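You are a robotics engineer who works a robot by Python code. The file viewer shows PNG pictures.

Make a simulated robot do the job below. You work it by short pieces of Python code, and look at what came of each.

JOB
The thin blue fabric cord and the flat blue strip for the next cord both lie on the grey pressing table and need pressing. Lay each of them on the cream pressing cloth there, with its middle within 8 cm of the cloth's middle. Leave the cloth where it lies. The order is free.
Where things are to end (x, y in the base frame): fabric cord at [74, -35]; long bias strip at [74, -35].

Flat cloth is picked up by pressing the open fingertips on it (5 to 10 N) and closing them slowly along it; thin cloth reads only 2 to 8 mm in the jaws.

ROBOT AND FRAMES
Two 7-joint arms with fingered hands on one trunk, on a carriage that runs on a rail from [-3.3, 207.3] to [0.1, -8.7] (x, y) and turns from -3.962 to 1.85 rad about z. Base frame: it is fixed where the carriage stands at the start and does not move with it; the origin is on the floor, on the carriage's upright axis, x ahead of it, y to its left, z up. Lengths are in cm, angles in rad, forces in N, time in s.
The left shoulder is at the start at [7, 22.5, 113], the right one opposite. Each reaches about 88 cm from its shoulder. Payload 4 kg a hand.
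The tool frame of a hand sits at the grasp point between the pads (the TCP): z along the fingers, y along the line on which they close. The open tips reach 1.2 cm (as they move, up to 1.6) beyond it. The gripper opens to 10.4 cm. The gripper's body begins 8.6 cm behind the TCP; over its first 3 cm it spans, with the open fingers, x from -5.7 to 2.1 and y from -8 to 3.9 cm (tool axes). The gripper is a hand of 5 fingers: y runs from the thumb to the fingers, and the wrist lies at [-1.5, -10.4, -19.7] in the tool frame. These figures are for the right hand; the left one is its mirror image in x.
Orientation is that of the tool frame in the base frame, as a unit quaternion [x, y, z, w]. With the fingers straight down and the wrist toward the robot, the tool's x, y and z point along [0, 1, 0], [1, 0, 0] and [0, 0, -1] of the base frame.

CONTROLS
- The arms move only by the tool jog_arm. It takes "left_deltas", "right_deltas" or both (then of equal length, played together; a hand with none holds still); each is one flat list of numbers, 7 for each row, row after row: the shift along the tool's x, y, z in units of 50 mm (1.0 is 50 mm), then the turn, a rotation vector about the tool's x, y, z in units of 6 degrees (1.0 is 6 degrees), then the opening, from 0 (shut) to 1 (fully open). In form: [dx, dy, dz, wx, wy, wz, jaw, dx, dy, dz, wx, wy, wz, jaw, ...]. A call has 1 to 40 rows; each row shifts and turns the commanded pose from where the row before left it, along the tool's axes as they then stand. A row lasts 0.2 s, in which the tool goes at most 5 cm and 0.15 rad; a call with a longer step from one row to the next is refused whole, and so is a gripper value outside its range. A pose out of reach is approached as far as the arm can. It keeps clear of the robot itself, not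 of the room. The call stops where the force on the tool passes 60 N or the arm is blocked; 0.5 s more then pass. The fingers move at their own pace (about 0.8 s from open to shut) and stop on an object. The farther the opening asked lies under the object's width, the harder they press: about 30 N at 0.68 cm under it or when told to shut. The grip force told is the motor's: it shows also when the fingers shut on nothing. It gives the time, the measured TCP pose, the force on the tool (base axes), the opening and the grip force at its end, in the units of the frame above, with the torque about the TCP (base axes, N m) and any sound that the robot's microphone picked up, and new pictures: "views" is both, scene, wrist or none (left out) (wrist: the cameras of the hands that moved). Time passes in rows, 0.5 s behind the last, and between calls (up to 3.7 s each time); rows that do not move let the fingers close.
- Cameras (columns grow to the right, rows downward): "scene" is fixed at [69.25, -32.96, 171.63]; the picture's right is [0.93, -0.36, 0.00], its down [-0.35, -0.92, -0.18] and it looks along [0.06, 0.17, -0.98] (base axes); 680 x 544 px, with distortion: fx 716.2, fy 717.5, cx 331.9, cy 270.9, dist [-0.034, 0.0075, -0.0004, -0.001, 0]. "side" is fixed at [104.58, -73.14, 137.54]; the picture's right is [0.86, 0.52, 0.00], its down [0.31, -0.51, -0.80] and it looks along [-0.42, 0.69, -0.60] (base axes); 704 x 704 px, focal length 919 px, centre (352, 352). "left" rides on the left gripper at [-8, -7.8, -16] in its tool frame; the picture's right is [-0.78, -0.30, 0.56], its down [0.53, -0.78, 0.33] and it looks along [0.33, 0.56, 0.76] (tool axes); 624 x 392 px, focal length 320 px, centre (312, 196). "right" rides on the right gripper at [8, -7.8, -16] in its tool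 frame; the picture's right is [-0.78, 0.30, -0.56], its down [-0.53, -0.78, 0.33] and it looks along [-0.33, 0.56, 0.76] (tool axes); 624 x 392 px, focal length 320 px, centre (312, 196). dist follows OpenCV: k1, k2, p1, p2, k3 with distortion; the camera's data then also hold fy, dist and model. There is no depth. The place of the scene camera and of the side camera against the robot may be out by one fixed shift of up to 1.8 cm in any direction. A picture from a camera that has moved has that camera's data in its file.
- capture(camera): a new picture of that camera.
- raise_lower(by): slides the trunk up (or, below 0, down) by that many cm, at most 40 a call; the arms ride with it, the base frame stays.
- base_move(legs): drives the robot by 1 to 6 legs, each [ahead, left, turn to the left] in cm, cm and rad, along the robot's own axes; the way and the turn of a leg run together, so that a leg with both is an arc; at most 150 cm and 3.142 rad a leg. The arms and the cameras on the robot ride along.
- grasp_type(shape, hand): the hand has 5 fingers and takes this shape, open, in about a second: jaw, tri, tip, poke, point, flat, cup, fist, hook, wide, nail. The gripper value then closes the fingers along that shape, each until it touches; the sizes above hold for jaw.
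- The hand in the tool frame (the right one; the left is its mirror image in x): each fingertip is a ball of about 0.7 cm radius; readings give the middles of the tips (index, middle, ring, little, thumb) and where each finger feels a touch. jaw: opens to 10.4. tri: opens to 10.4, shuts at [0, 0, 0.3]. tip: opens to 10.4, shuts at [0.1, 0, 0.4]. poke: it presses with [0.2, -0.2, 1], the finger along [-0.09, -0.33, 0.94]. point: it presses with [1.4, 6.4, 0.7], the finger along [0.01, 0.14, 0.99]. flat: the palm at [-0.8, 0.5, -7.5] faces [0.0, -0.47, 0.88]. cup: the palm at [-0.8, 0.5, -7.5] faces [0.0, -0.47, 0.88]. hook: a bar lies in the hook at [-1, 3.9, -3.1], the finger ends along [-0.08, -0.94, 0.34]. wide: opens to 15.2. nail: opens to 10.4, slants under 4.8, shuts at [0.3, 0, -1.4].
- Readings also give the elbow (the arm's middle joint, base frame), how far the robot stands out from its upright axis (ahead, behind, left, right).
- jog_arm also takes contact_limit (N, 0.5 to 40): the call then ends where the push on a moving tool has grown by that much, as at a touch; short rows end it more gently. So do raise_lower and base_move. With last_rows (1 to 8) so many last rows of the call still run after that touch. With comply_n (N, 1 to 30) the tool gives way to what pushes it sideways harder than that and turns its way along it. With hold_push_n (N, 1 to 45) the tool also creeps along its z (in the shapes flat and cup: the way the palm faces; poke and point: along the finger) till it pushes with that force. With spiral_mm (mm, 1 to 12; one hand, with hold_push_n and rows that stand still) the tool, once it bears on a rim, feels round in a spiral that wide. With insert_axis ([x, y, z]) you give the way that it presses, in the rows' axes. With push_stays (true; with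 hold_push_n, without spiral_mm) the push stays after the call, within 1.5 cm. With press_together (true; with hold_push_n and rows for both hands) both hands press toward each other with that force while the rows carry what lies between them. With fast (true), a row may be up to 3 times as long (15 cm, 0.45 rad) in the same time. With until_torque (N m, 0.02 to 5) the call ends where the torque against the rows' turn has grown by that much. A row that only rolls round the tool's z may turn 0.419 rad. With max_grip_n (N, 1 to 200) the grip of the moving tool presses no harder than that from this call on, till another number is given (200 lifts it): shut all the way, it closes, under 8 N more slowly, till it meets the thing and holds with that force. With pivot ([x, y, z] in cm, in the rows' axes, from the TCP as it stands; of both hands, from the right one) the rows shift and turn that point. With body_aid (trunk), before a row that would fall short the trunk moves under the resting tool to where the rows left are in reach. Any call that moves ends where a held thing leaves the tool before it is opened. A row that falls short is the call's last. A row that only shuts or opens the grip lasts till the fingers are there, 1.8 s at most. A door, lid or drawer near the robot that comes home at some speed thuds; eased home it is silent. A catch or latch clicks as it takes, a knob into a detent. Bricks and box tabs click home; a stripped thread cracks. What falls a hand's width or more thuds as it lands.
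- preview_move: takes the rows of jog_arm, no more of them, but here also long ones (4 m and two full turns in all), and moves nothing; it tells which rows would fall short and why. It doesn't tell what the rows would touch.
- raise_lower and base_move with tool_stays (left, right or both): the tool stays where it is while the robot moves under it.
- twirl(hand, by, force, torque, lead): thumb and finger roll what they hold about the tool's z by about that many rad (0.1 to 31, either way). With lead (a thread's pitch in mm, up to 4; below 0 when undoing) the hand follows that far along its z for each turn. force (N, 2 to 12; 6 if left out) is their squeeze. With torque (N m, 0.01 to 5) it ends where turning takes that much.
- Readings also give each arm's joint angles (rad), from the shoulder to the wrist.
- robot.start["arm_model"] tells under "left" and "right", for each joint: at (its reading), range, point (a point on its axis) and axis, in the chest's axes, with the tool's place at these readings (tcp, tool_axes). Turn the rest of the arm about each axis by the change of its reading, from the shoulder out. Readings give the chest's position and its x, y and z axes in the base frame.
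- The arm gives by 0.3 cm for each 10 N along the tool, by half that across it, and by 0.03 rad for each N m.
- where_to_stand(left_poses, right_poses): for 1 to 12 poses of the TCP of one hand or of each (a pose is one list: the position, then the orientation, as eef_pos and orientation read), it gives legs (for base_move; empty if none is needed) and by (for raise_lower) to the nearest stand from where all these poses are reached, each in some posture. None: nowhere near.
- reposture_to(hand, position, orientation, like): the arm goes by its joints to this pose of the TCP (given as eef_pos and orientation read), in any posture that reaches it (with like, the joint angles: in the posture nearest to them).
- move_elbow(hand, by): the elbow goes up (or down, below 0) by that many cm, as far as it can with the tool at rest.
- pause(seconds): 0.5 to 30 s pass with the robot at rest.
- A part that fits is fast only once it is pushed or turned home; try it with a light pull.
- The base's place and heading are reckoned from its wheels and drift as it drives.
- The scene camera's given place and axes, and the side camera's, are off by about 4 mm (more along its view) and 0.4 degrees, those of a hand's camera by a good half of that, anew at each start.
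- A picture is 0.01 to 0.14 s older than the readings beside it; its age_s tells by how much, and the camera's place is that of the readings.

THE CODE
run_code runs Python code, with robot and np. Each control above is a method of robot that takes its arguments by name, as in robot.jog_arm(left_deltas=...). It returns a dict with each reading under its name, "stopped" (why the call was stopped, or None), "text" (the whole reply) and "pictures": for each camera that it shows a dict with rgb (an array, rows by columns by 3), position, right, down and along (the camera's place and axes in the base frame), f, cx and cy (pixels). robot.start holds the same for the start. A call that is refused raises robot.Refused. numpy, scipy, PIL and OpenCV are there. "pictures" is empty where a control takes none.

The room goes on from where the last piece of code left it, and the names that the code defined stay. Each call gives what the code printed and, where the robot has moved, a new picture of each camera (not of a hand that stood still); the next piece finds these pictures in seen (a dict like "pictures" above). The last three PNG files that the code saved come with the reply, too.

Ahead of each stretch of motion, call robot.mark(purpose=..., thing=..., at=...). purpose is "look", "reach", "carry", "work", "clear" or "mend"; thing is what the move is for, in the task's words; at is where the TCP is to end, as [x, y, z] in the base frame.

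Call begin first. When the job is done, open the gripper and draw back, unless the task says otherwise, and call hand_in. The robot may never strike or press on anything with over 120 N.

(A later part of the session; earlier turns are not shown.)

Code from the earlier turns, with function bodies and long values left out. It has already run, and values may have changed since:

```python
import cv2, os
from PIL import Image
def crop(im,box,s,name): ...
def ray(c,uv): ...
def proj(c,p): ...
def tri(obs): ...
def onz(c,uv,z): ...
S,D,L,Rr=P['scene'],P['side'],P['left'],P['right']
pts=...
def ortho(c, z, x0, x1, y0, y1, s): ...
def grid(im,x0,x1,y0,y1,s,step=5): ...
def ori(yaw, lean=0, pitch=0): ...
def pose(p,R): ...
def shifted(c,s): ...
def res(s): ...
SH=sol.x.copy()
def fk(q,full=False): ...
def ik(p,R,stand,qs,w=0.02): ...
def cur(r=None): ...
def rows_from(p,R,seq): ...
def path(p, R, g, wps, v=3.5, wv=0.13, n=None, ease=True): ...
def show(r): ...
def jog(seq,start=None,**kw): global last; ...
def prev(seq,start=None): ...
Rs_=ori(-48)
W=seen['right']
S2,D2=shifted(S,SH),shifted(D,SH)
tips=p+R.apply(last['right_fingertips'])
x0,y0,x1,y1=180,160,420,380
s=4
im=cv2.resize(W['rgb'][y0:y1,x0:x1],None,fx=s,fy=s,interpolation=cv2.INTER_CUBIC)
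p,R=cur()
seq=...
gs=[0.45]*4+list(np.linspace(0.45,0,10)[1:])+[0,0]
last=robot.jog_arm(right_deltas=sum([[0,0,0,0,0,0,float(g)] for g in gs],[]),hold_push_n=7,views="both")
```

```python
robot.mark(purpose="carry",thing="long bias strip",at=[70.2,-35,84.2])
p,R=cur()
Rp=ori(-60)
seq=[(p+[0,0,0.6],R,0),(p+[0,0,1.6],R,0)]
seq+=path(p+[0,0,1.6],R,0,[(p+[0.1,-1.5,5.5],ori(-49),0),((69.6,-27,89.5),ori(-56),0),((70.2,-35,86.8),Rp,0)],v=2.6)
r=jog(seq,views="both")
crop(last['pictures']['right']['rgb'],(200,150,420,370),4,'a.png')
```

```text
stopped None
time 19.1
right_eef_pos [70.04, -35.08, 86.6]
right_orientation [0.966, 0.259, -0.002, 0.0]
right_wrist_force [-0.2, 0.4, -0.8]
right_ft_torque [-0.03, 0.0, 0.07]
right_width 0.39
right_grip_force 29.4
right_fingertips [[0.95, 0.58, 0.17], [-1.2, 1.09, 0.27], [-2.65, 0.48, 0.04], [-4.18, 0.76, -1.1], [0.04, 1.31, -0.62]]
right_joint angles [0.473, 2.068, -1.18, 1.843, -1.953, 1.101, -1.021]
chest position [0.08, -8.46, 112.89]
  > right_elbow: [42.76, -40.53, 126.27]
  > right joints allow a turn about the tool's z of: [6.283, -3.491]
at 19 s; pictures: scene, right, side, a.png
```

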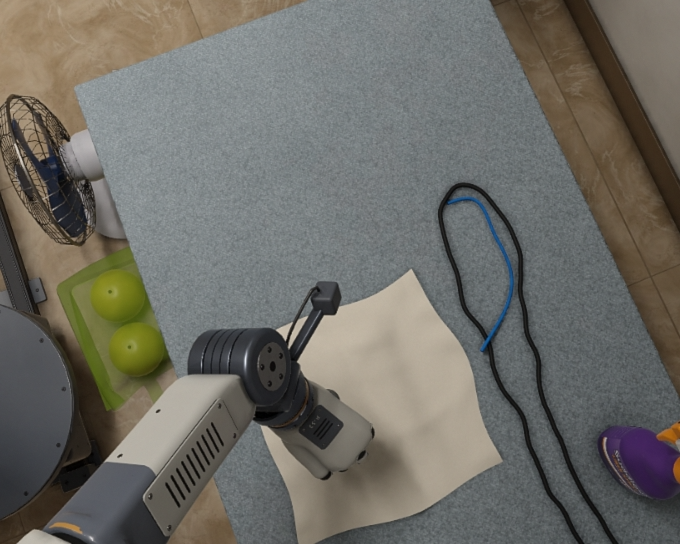

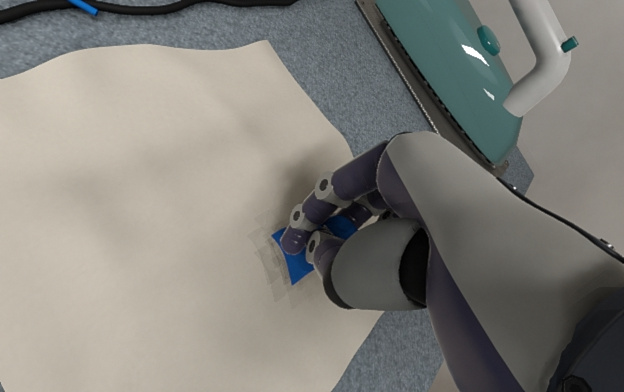

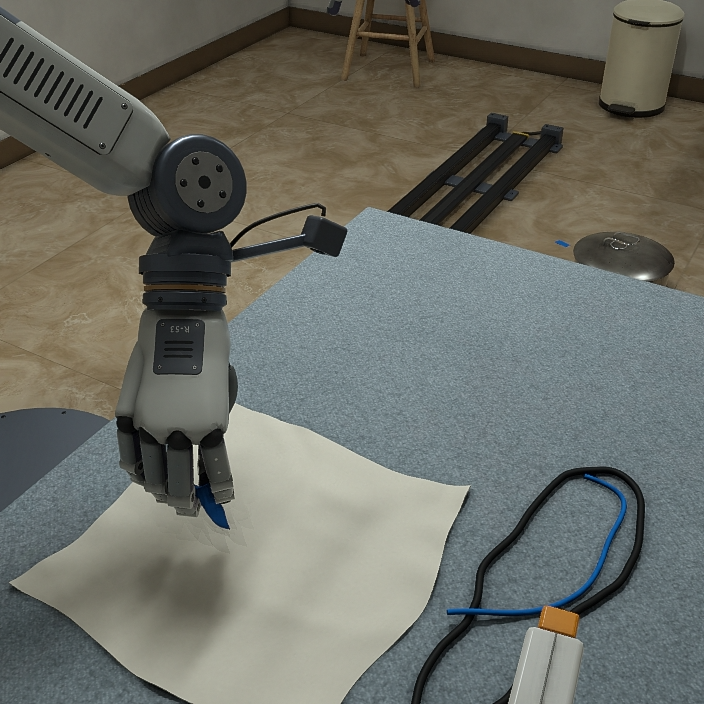

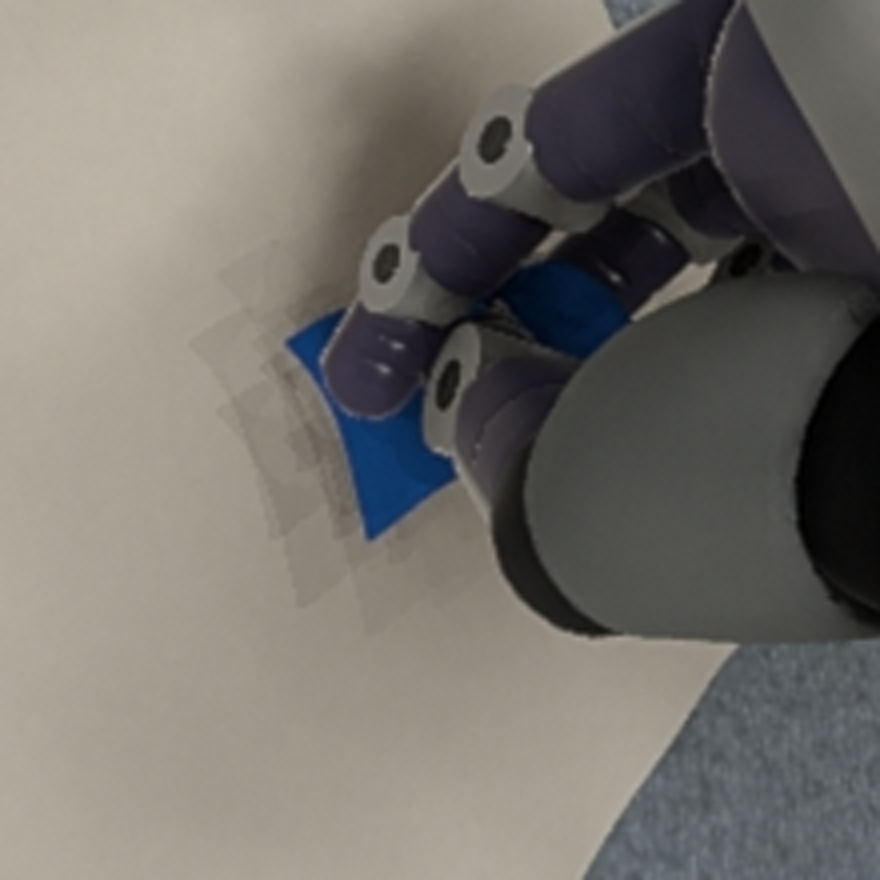

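```python
W=last['pictures']['right']
crop(seen['side']['rgb'],(130,440,290,600),6,'a.png')
D3=shifted(D,SH+[0.45,0.15,-0.1])
print(tri([(W,(292.5,285)),(D3,(229,529))]),tri([(W,(271.5,235.5)),(D3,(229,529))]))
print(onz(W,(267.5,40),82.4),onz(S2,(502.5,461),82.4))
```

```text
(array([ 69.63, -34.82,  82.36]), [1.51, 1.51]) (array([ 71.99, -35.55,  83.45]), [0.01, 0.01])
[ 87.23393453 -46.70345647  82.4       ] [ 86.66352011 -46.73584529  82.4       ]
at 19 s; pictures: a.png
```

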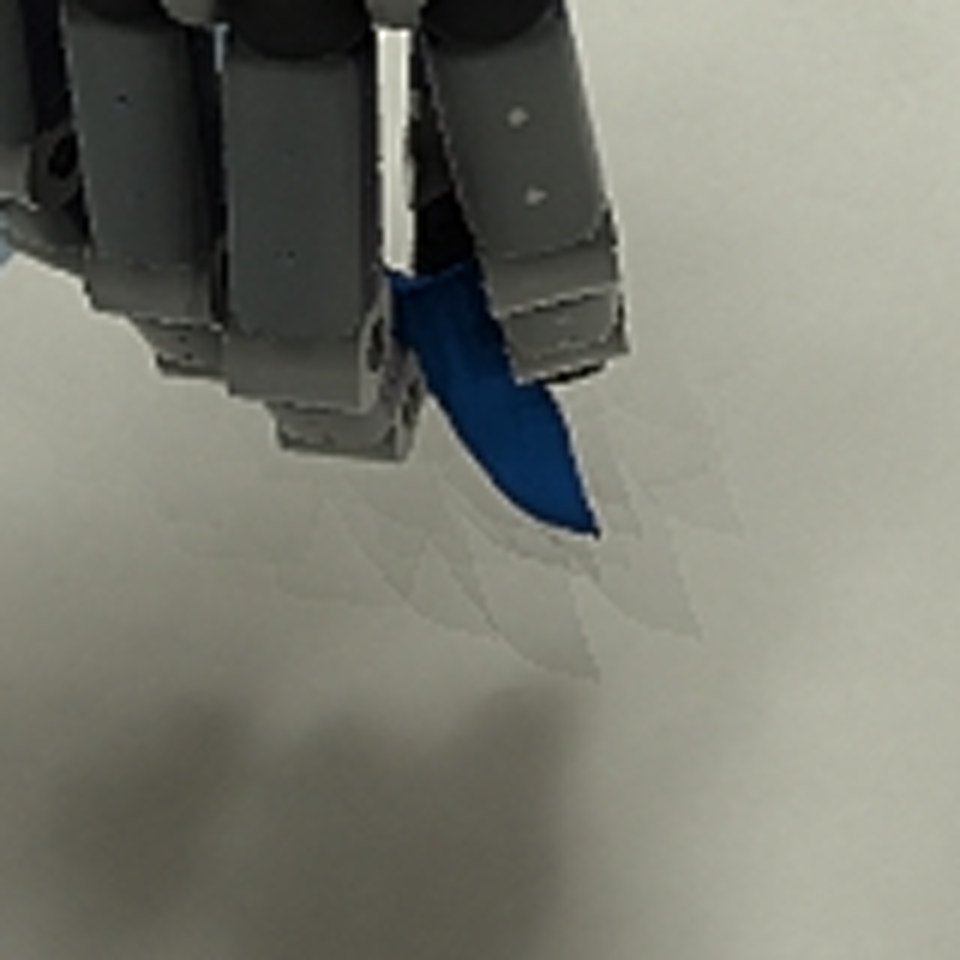

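```python
p,R=cur()
robot.mark(purpose="carry",thing="long bias strip",at=[69.5,-35.4,84.5])
seq=[((70.0,-35.1,85.9),Rp,0),((69.8,-35.2,85.2),Rp,0),((69.6,-35.35,84.7),Rp,0),((69.5,-35.4,84.5),Rp,0)]
seq+=[((69.5,-35.4,84.5),Rp,g) for g in [0.1,0.22,0.36,0.52,0.7]]
r=jog(seq,views="both")
crop(last['pictures']['right']['rgb'],(200,150,420,370),4,'a.png')
```

```text
stopped None
time 22.8
right_eef_pos [69.53, -35.29, 84.43]
right_orientation [0.966, 0.259, -0.002, 0.001]
right_wrist_force [-0.2, -0.6, 0.2]
right_ft_torque [-0.02, -0.01, 0.02]
right_width 7.59
right_grip_force 0.0
right_fingertips [[0.57, 4.71, 0.5], [-1.09, 4.68, 0.4], [-2.75, 4.38, 0.08], [-4.28, 4.45, -1.35], [-0.02, -4.53, 0.3]]
right_joint angles [0.483, 2.037, -1.23, 1.843, -2.0, 1.08, -0.976]
chest position [0.1, -8.45, 112.86]
  > right_mean force: [-0.12, 0.0, -0.06]
  > right_elbow: [43.22, -40.58, 125.47]
  > right joints allow a turn about the tool's z of: [6.283, -3.491]
at 23 s; pictures: scene, right, side, a.png
```

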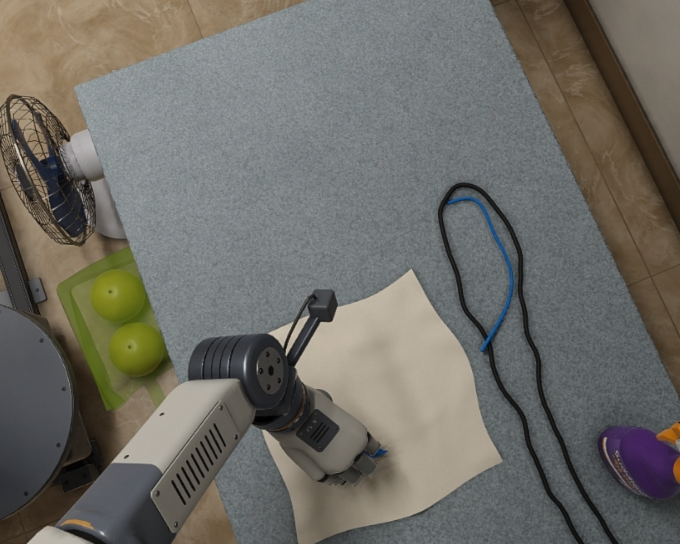

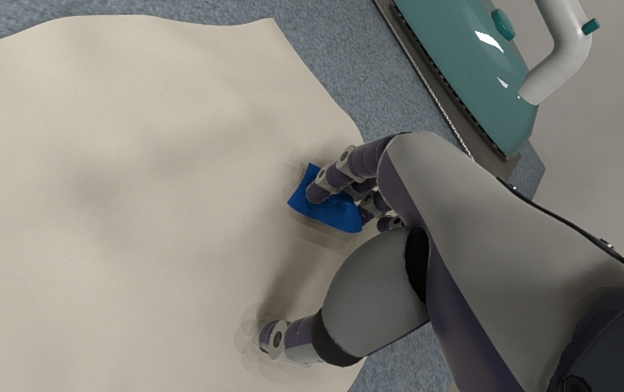

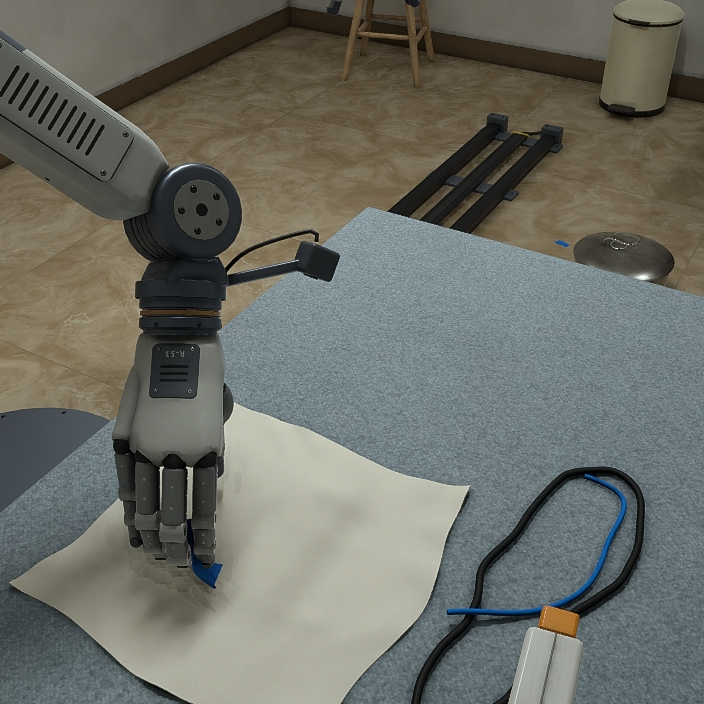

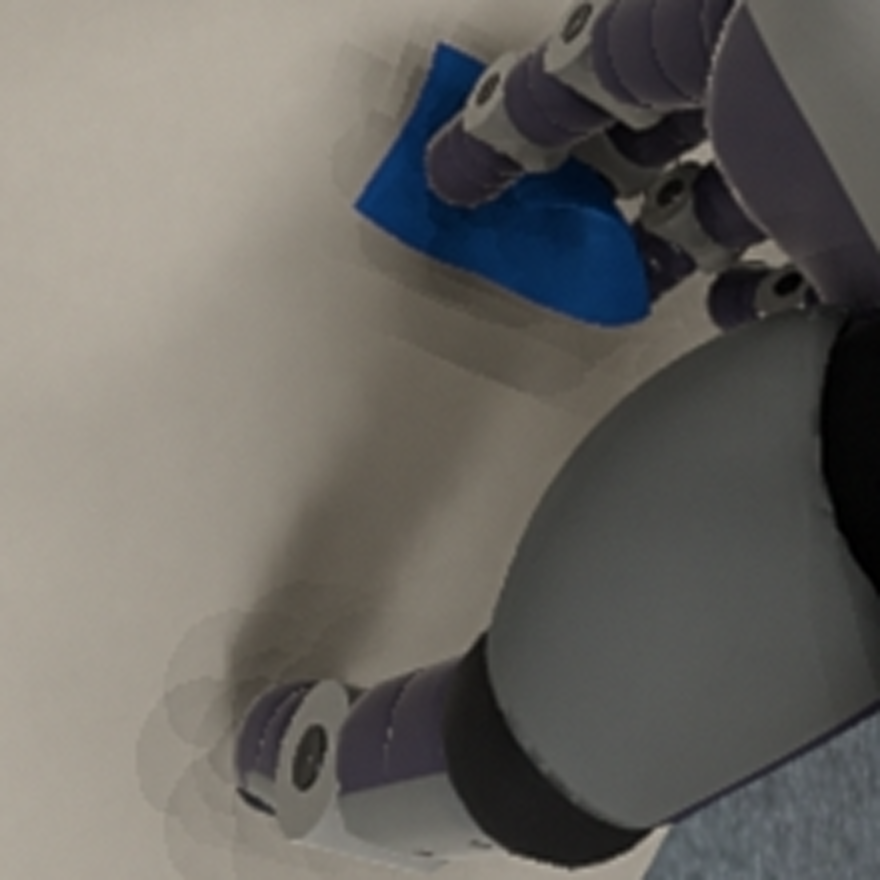

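```python
crop(seen['side']['rgb'],(110,490,250,620),7,'a.png')
im=seen['right']['rgb'].astype(float);im=np.clip((im/255)**0.7*255,0,255).astype(np.uint8)
crop(im,(275,130,415,250),8,'b.png')
crop(seen['scene']['rgb'],(310,410,410,500),8,'c.png')
W=seen['right']
print(tri([(W,(309.5,161.5)),(D3,(215,588))]),tri([(W,(289,202)),(D3,(222,565))]))
```

```text
(array([ 74.57, -40.59,  83.34]), [0.01, 0.01]) (array([ 72.89, -37.89,  82.16]), [0.08, 0.08])
at 23 s; pictures: a.png, b.png, c.png
```

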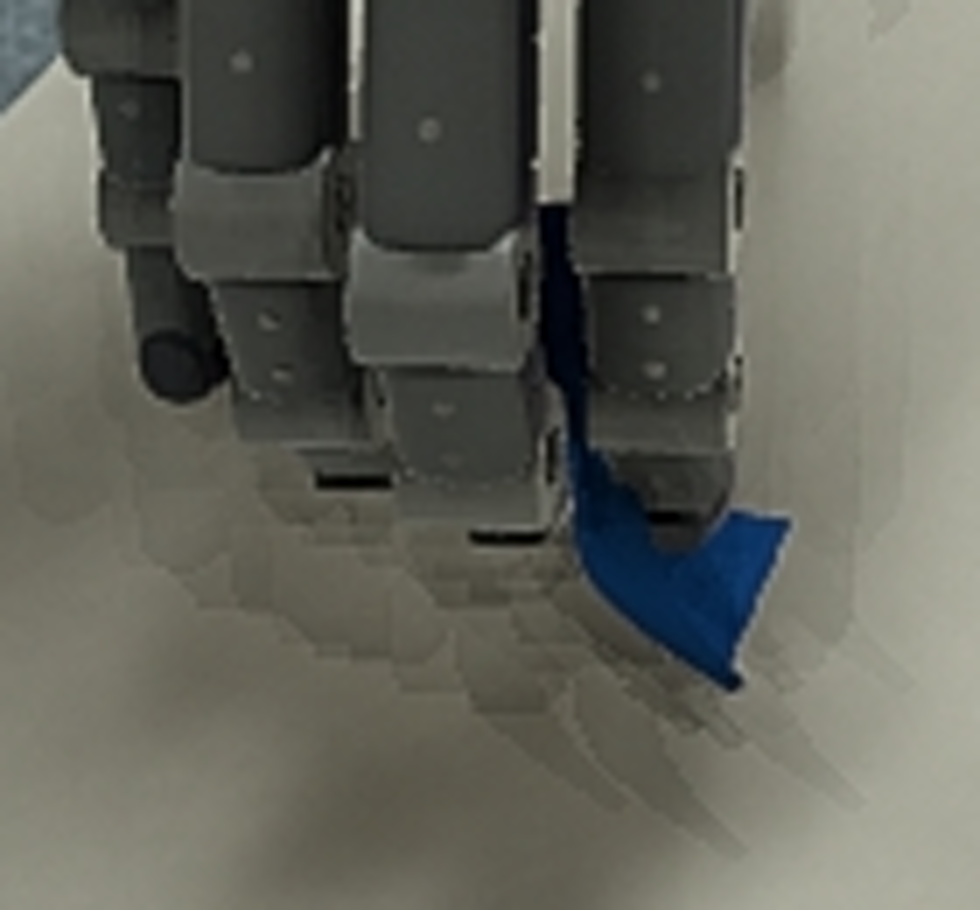

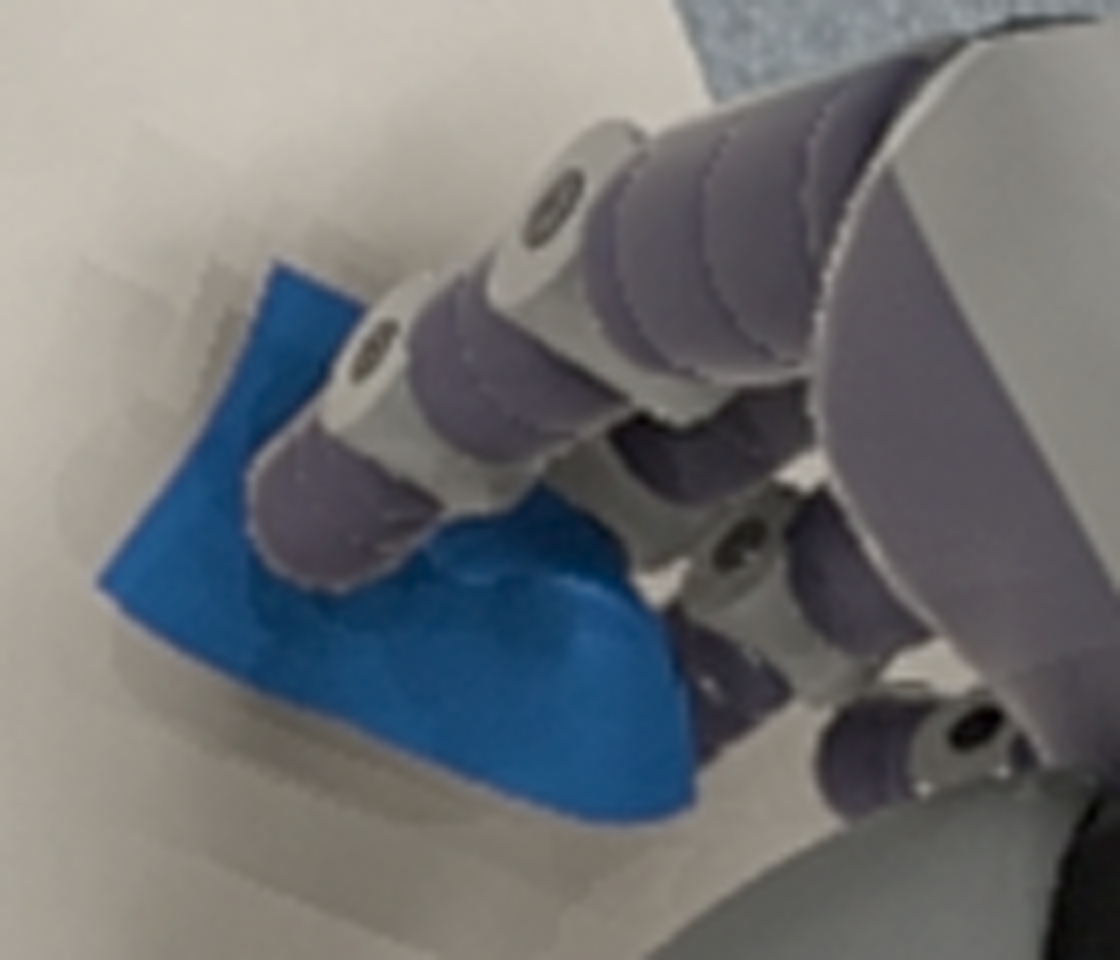

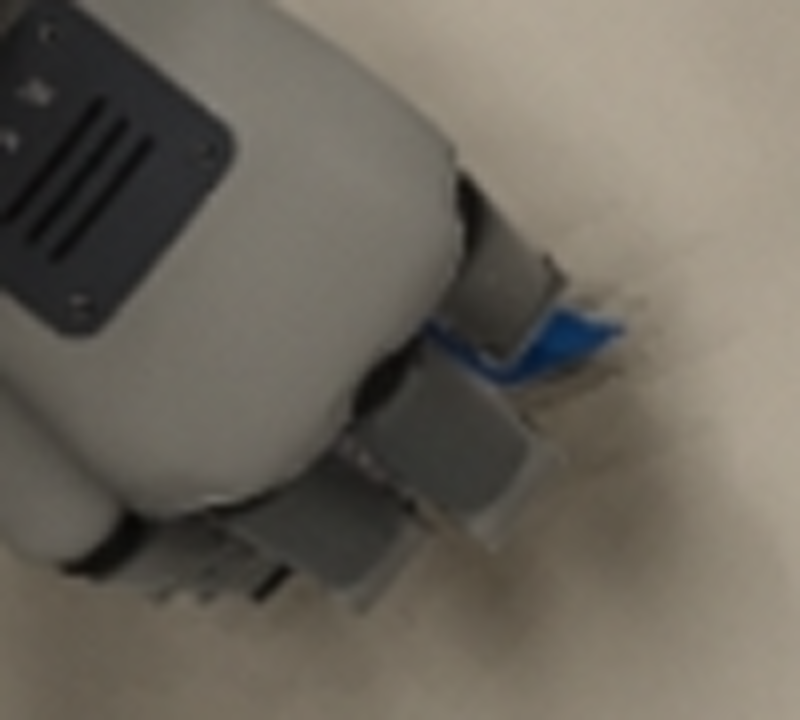

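```python
p,R=cur()
m0=p+R.apply(last['right_fingertips'][1])
seq=[]
for f in [0.12,0.28,0.46,0.64,0.8,0.93,1.0]:
    g=min(1.0,0.7+0.3*f/0.46);a=(g-0.7)/0.3
    Rk=ori(-60,0,24*f)
    mt=np.array([-1.09,4.68+1.22*a,0.4]);th=np.array([0,-4.53-1.33*a,0.25])
    m=m0+np.array([-0.5*f,0.8*f,4.8*f])
    pk=m-Rk.apply(mt);seq.append((pk,Rk,g))
    print(pk.round(1),(pk+Rk.apply(th)).round(1))
robot.mark(purpose="mend",thing="long bias strip",at=[float(v) for v in seq[-1][0]])
r=jog(seq,views="both")
crop(last['pictures']['right']['rgb'],(200,100,440,340),4,'a.png')
```

```text
[ 69.3 -34.9  84.8] [ 66.9 -30.7  84.3]
[ 69.  -34.4  85.1] [ 66.4 -29.8  84.3]
[ 68.7 -33.9  85.5] [ 65.9 -29.   84.1]
[ 68.7 -33.8  85.9] [ 65.9 -29.   84.1]
[ 68.6 -33.8  86.3] [ 65.9 -29.   84.2]
[ 68.6 -33.7  86.6] [ 65.9 -29.1  84.2]
[ 68.6 -33.7  86.8] [ 66.  -29.2  84.2]
stopped None
time 25.0
right_eef_pos [68.69, -33.79, 86.98]
right_orientation [0.946, 0.25, 0.054, 0.199]
right_wrist_force [0.2, 0.2, -0.2]
right_ft_torque [0.0, 0.02, -0.01]
right_width 9.66
right_grip_force 0.1
right_fingertips [[0.64, 5.76, 0.25], [-1.03, 5.75, 0.41], [-2.83, 5.89, -0.06], [-4.33, 5.38, -1.79], [0.02, -5.99, 0.26]]
right_joint angles [0.351, 1.925, -1.079, 2.021, -2.36, 1.571, -0.648]
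chest position [0.09, -8.46, 112.86]
  > right_elbow: [45.94, -38.76, 123.03]
  > right joints allow a turn about the tool's z of: [6.283, -3.665]
at 25 s; pictures: scene, right, side, a.png
```

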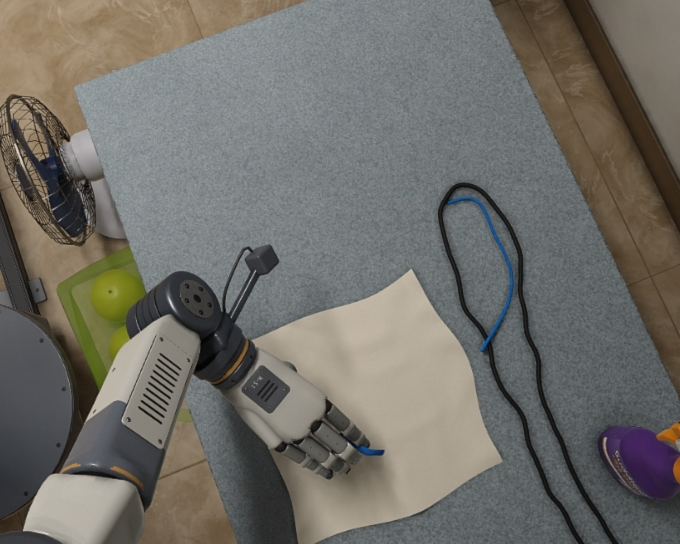

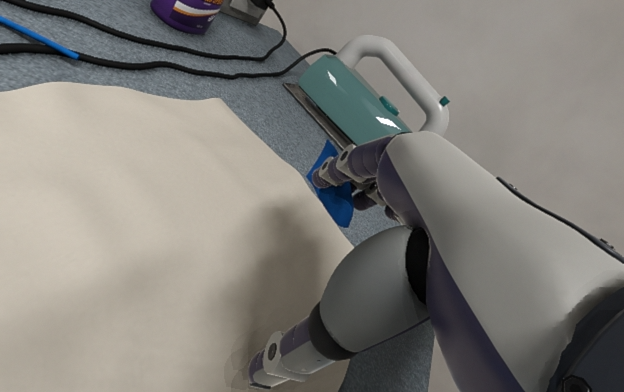

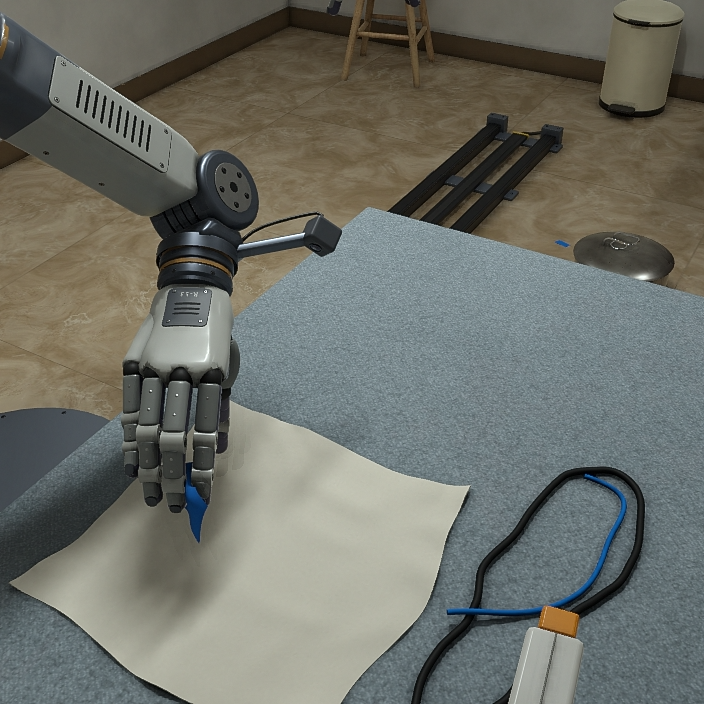

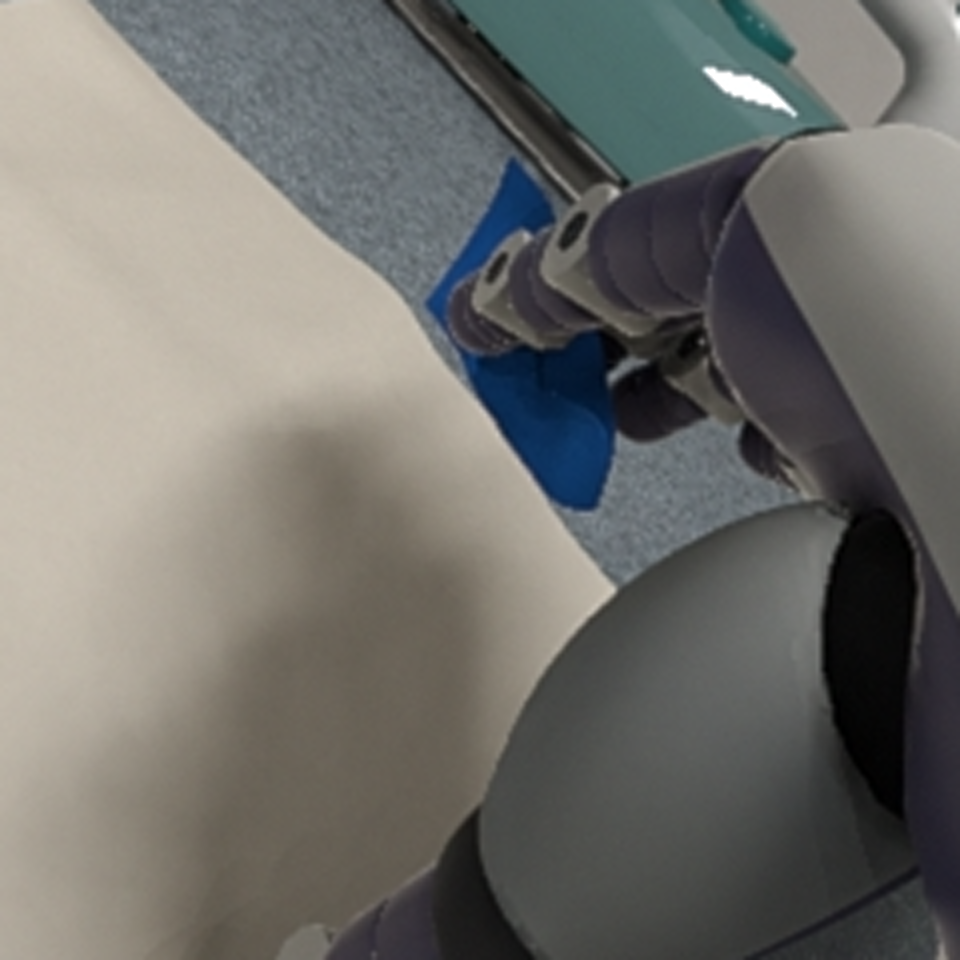

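```python
c1=robot.capture(camera='side')['pictures']['side'];c2=robot.capture(camera='right')['pictures']['right'];c3=robot.capture(camera='scene')['pictures']['scene']
def gam(im,g=0.7): return np.clip((im/255.)**g*255,0,255).astype(np.uint8)
crop(gam(c1['rgb']),(115,420,245,560),7,'a.png')
crop(gam(c2['rgb']),(285,125,405,240),8,'b.png')
crop(gam(c3['rgb']),(290,400,400,490),8,'c.png')
```

```text
at 27 s; pictures: a.png, b.png, c.png
```

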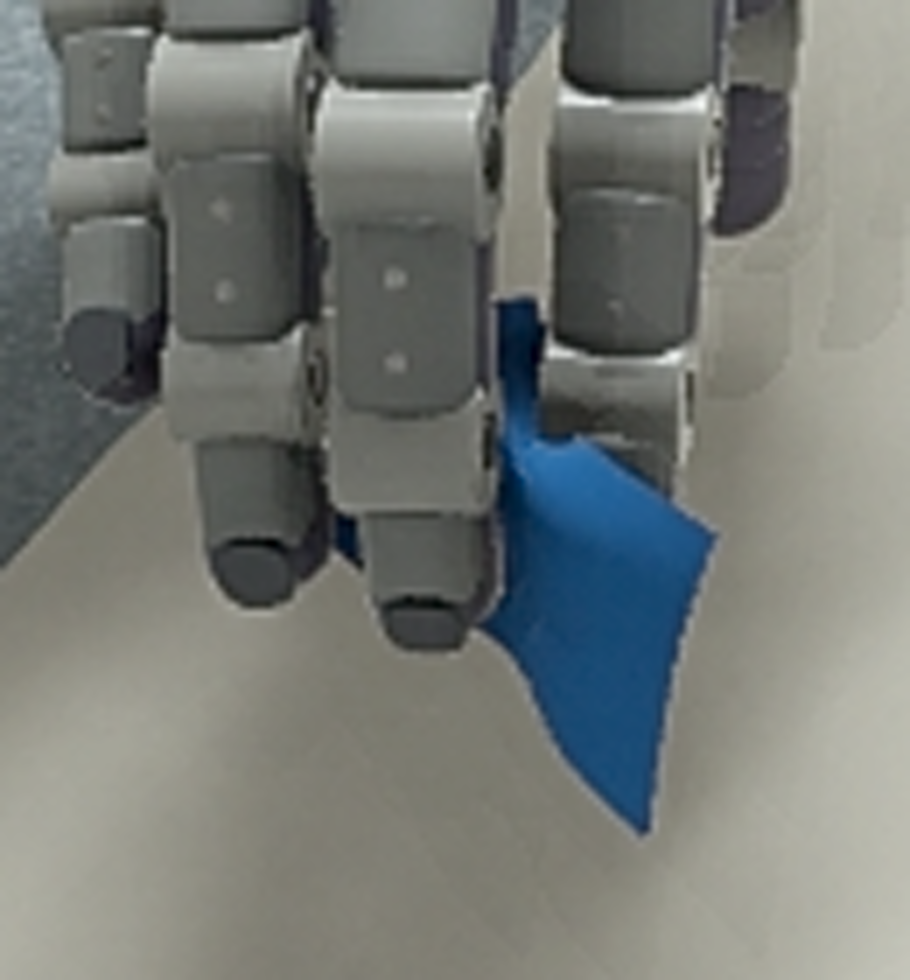

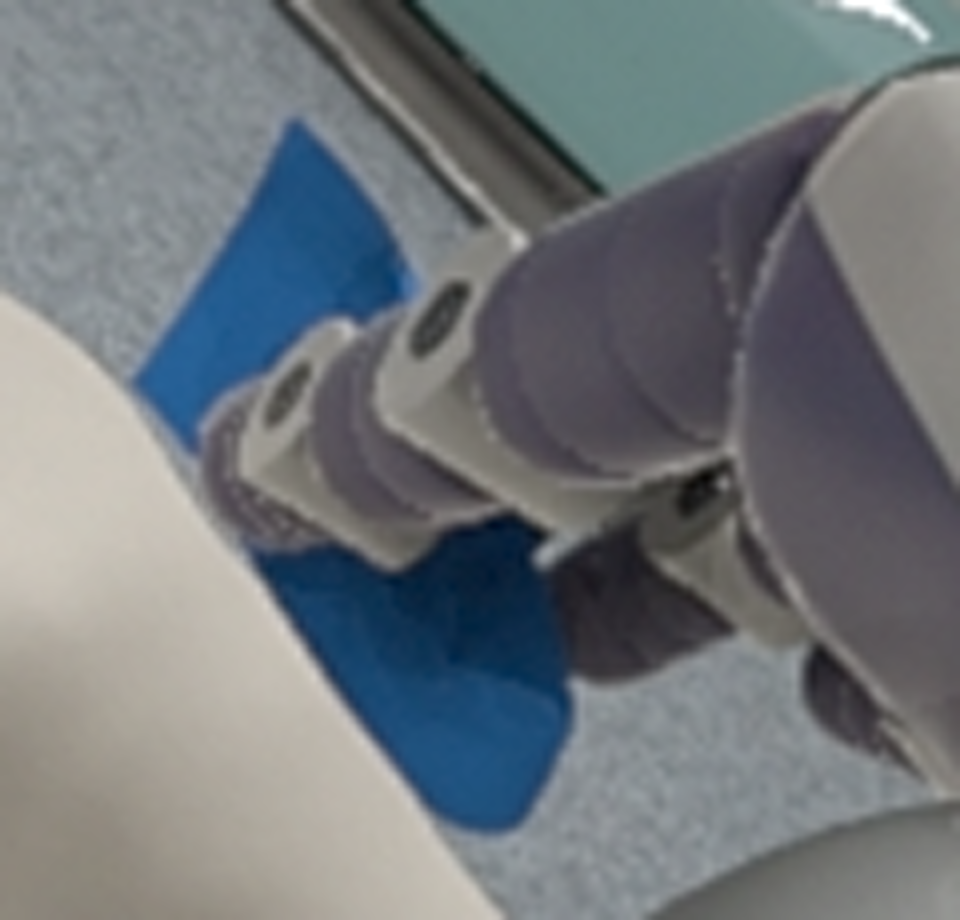

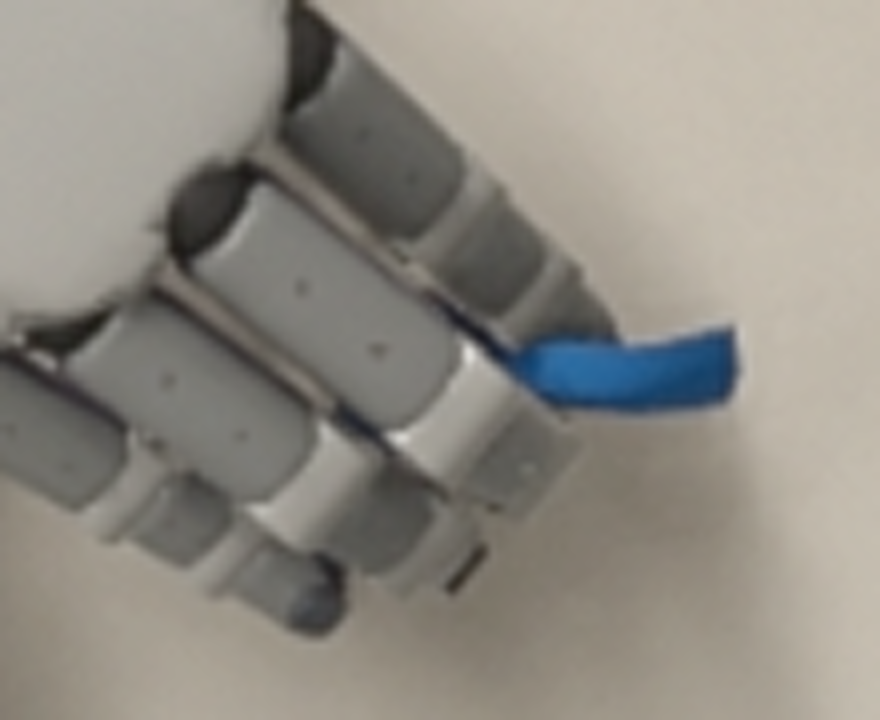

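```python
p,R=cur()
robot.mark(purpose="mend",thing="long bias strip",at=[67.4,-27.6,85.2])
seq=path(p,R,1.0,[((67.4,-27.6,85.2),ori(-60),1.0)],v=2.0,wv=0.1)
print([round(float((a+b.apply([0,-5.9,0.25]))[2]),1) for a,b,c in seq])
r=jog(seq,views="none")
last=robot.grasp_type(shape='cup',hand='right');show(last)
```

```text
[84.4, 84.5, 84.6, 84.7, 84.8, 84.9, 85.0]
stopped None
time 28.4
right_eef_pos [67.46, -27.51, 85.18]
right_orientation [0.966, 0.26, 0.002, 0.0]
right_wrist_force [0.7, 0.2, -0.1]
right_ft_torque [-0.01, 0.0, -0.04]
right_width 9.92
right_grip_force 0.1
right_fingertips [[0.57, 5.83, 0.33], [-1.03, 5.75, 0.41], [-2.83, 5.89, -0.06], [-4.33, 5.47, -1.76], [0.01, -6.01, 0.04]]
right_joint angles [0.469, 1.955, -1.054, 1.981, -2.026, 1.318, -0.838]
chest position [0.11, -8.45, 112.86]
  > right_elbow: [44.85, -39.89, 123.58]
  > right joints allow a turn about the tool's z of: [6.283, -3.491]
stopped None
time 29.3
right_eef_pos [67.45, -27.54, 85.2]
right_orientation [0.966, 0.26, 0.002, 0.0]
right_wrist_force [0.2, 0.0, 0.7]
right_ft_torque [0.0, -0.02, -0.02]
right_width 5.64
right_grip_force 0.0
right_fingertips [[1.94, 9.72, -2.63], [-0.87, 10.88, -2.24], [-3.66, 9.67, -2.39], [-6.09, 7.19, -3.28], [5.71, 3.66, -3.07]]
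right_joint angles [0.469, 1.955, -1.054, 1.981, -2.028, 1.318, -0.838]
chest position [0.1, -8.46, 112.86]
  > right_elbow: [44.98, -40.13, 123.13]
at 29 s; pictures: scene, right, side
```

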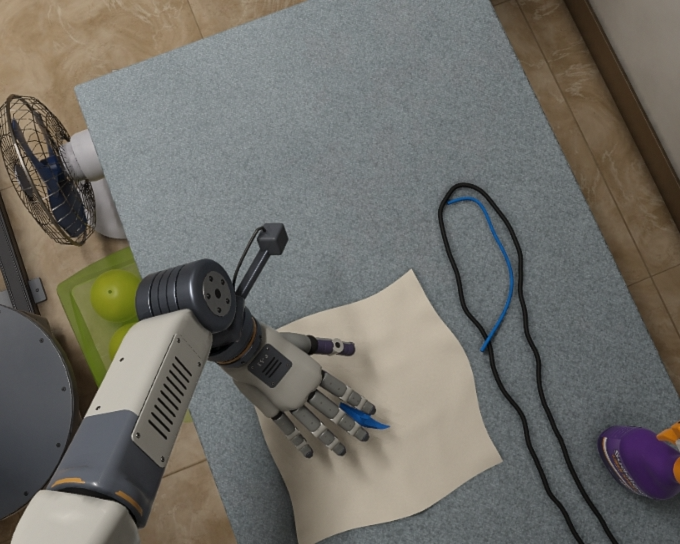

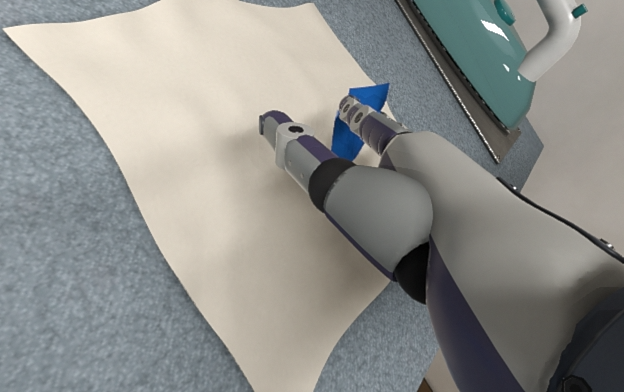

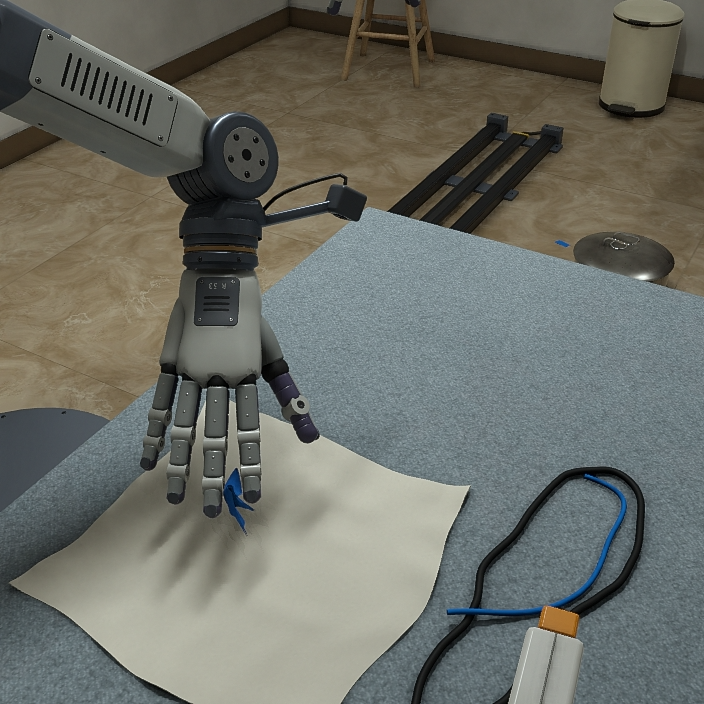

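```python
old=dict(seen)
c1=robot.capture(camera='side')['pictures']['side'];c2=robot.capture(camera='right')['pictures']['right'];c3=robot.capture(camera='scene')['pictures']['scene']
def duo(a,b,box,s,name):
    x0,y0,x1,y1=box
    Image.fromarray(cv2.resize(np.hstack([gam(a[y0:y1,x0:x1]),gam(b[y0:y1,x0:x1])]),None,fx=s,fy=s,interpolation=cv2.INTER_CUBIC)).save(name)
duo(old['side']['rgb'],c1['rgb'],(180,440,300,600),5,'a.png')
duo(old['right']['rgb'],c2['rgb'],(280,60,410,220),5,'b.png')
duo(old['scene']['rgb'],c3['rgb'],(310,370,420,470),6,'c.png')
```

```text
at 30 s; pictures: a.png, b.png, c.png
```

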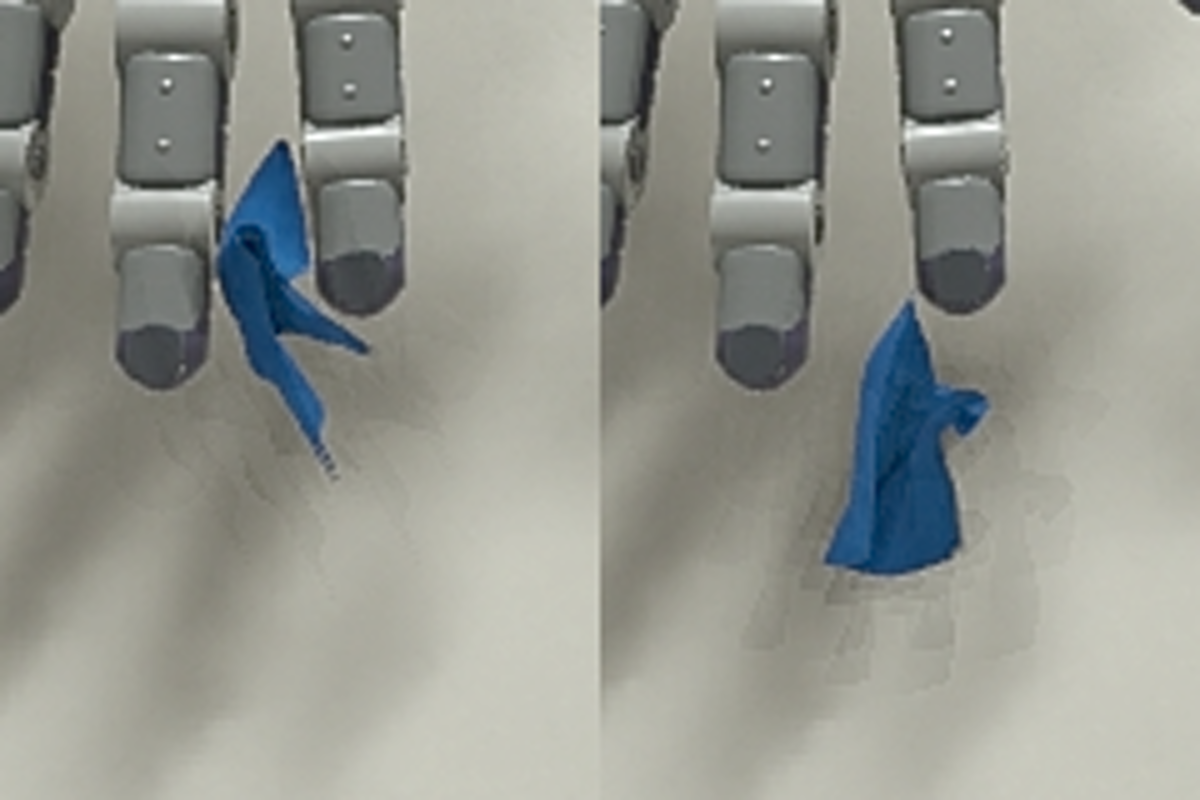

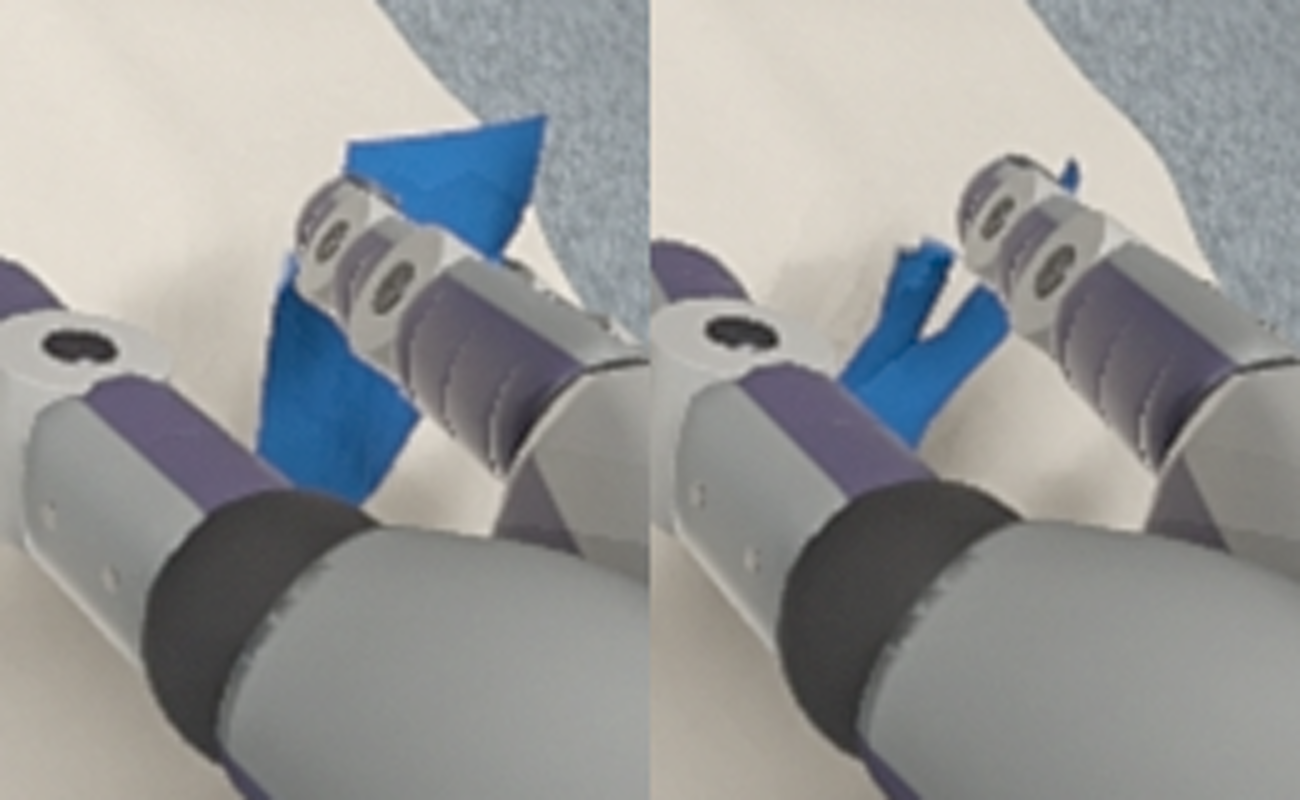

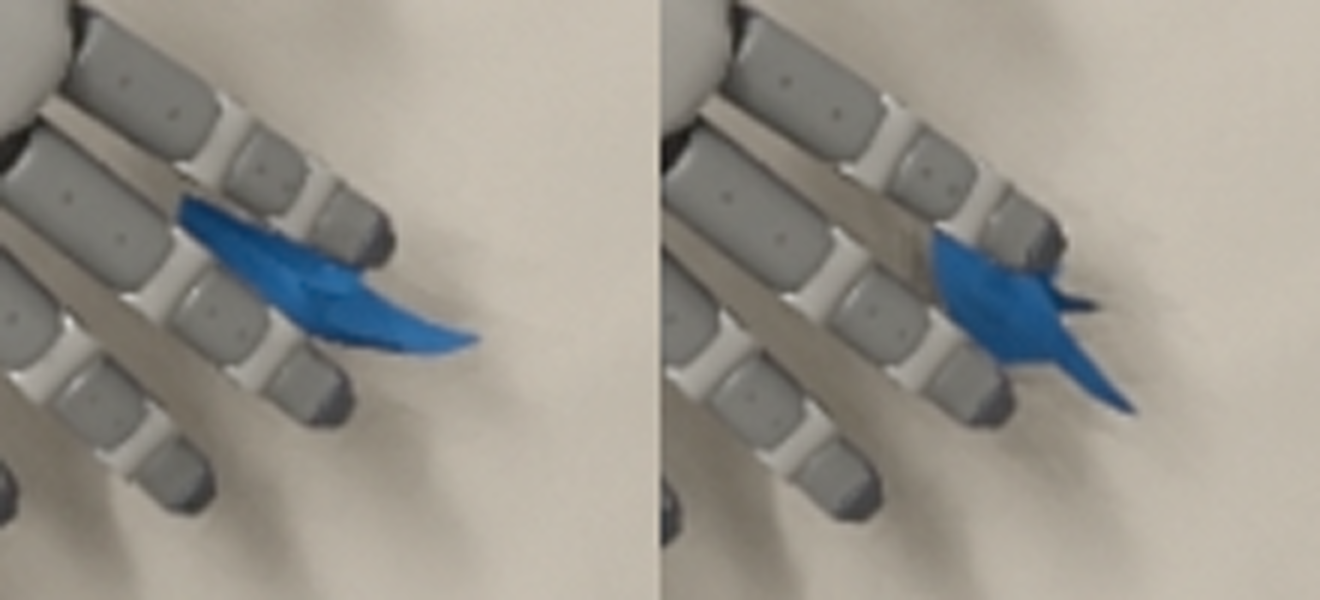

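```python
p,R=cur()
robot.mark(purpose="clear",thing="long bias strip",at=[76,-25,93])
seq=path(p,R,1.0,[((68.2,-27.0,89.5),ori(-59),1.0),((76,-25,93),ori(-54),1.0)],v=3.0)
r=jog(seq,views="none")
robot.mark(purpose="reach",thing="fabric cord",at=[93.2,-31,83.2])
last=robot.grasp_type(shape='tip',hand='right');show(last)
c1=robot.capture(camera='side')['pictures']['side'];c2=robot.capture(camera='right')['pictures']['right'];c3=robot.capture(camera='scene')['pictures']['scene']
crop(gam(c1['rgb']),(180,470,320,600),6,'a.png')
crop(gam(c3['rgb']),(320,370,430,470),7,'c.png')
```

```text
stopped None
time 31.6
right_eef_pos [75.87, -24.84, 92.8]
right_orientation [0.951, 0.311, -0.001, 0.001]
right_wrist_force [0.3, -0.8, 0.1]
right_ft_torque [0.01, 0.0, -0.03]
right_width 6.01
right_grip_force 0.1
right_fingertips [[1.86, 9.87, -2.75], [-0.96, 11.04, -2.32], [-3.85, 10.1, -2.81], [-6.3, 7.52, -3.73], [5.4, 3.97, -3.44]]
right_joint angles [0.485, 1.854, -0.759, 1.709, -1.984, 1.473, -1.232]
chest position [0.04, -8.53, 113.06]
  > right_elbow: [46.82, -39.1, 120.96]
  > right joints allow a turn about the tool's z of: [0.524, -1.396]
stopped None
time 32.5
right_eef_pos [75.85, -24.84, 92.8]
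right_orientation [0.951, 0.31, 0.001, 0.001]
right_wrist_force [-1.1, -0.4, 0.2]
right_ft_torque [-0.01, -0.01, 0.05]
right_width 9.31
right_grip_force 0.1
right_fingertips [[0.07, 5.9, 0.17], [-0.94, -0.45, -4.25], [-2.55, -0.76, -4.88], [-3.76, -0.86, -5.54], [0.29, -5.63, 0.23]]
right_joint angles [0.485, 1.855, -0.761, 1.712, -1.984, 1.471, -1.229]
chest position [0.04, -8.53, 113.06]
  > right_elbow: [46.82, -39.1, 120.96]
at 33 s; pictures: scene, right, side, a.png, c.png
```

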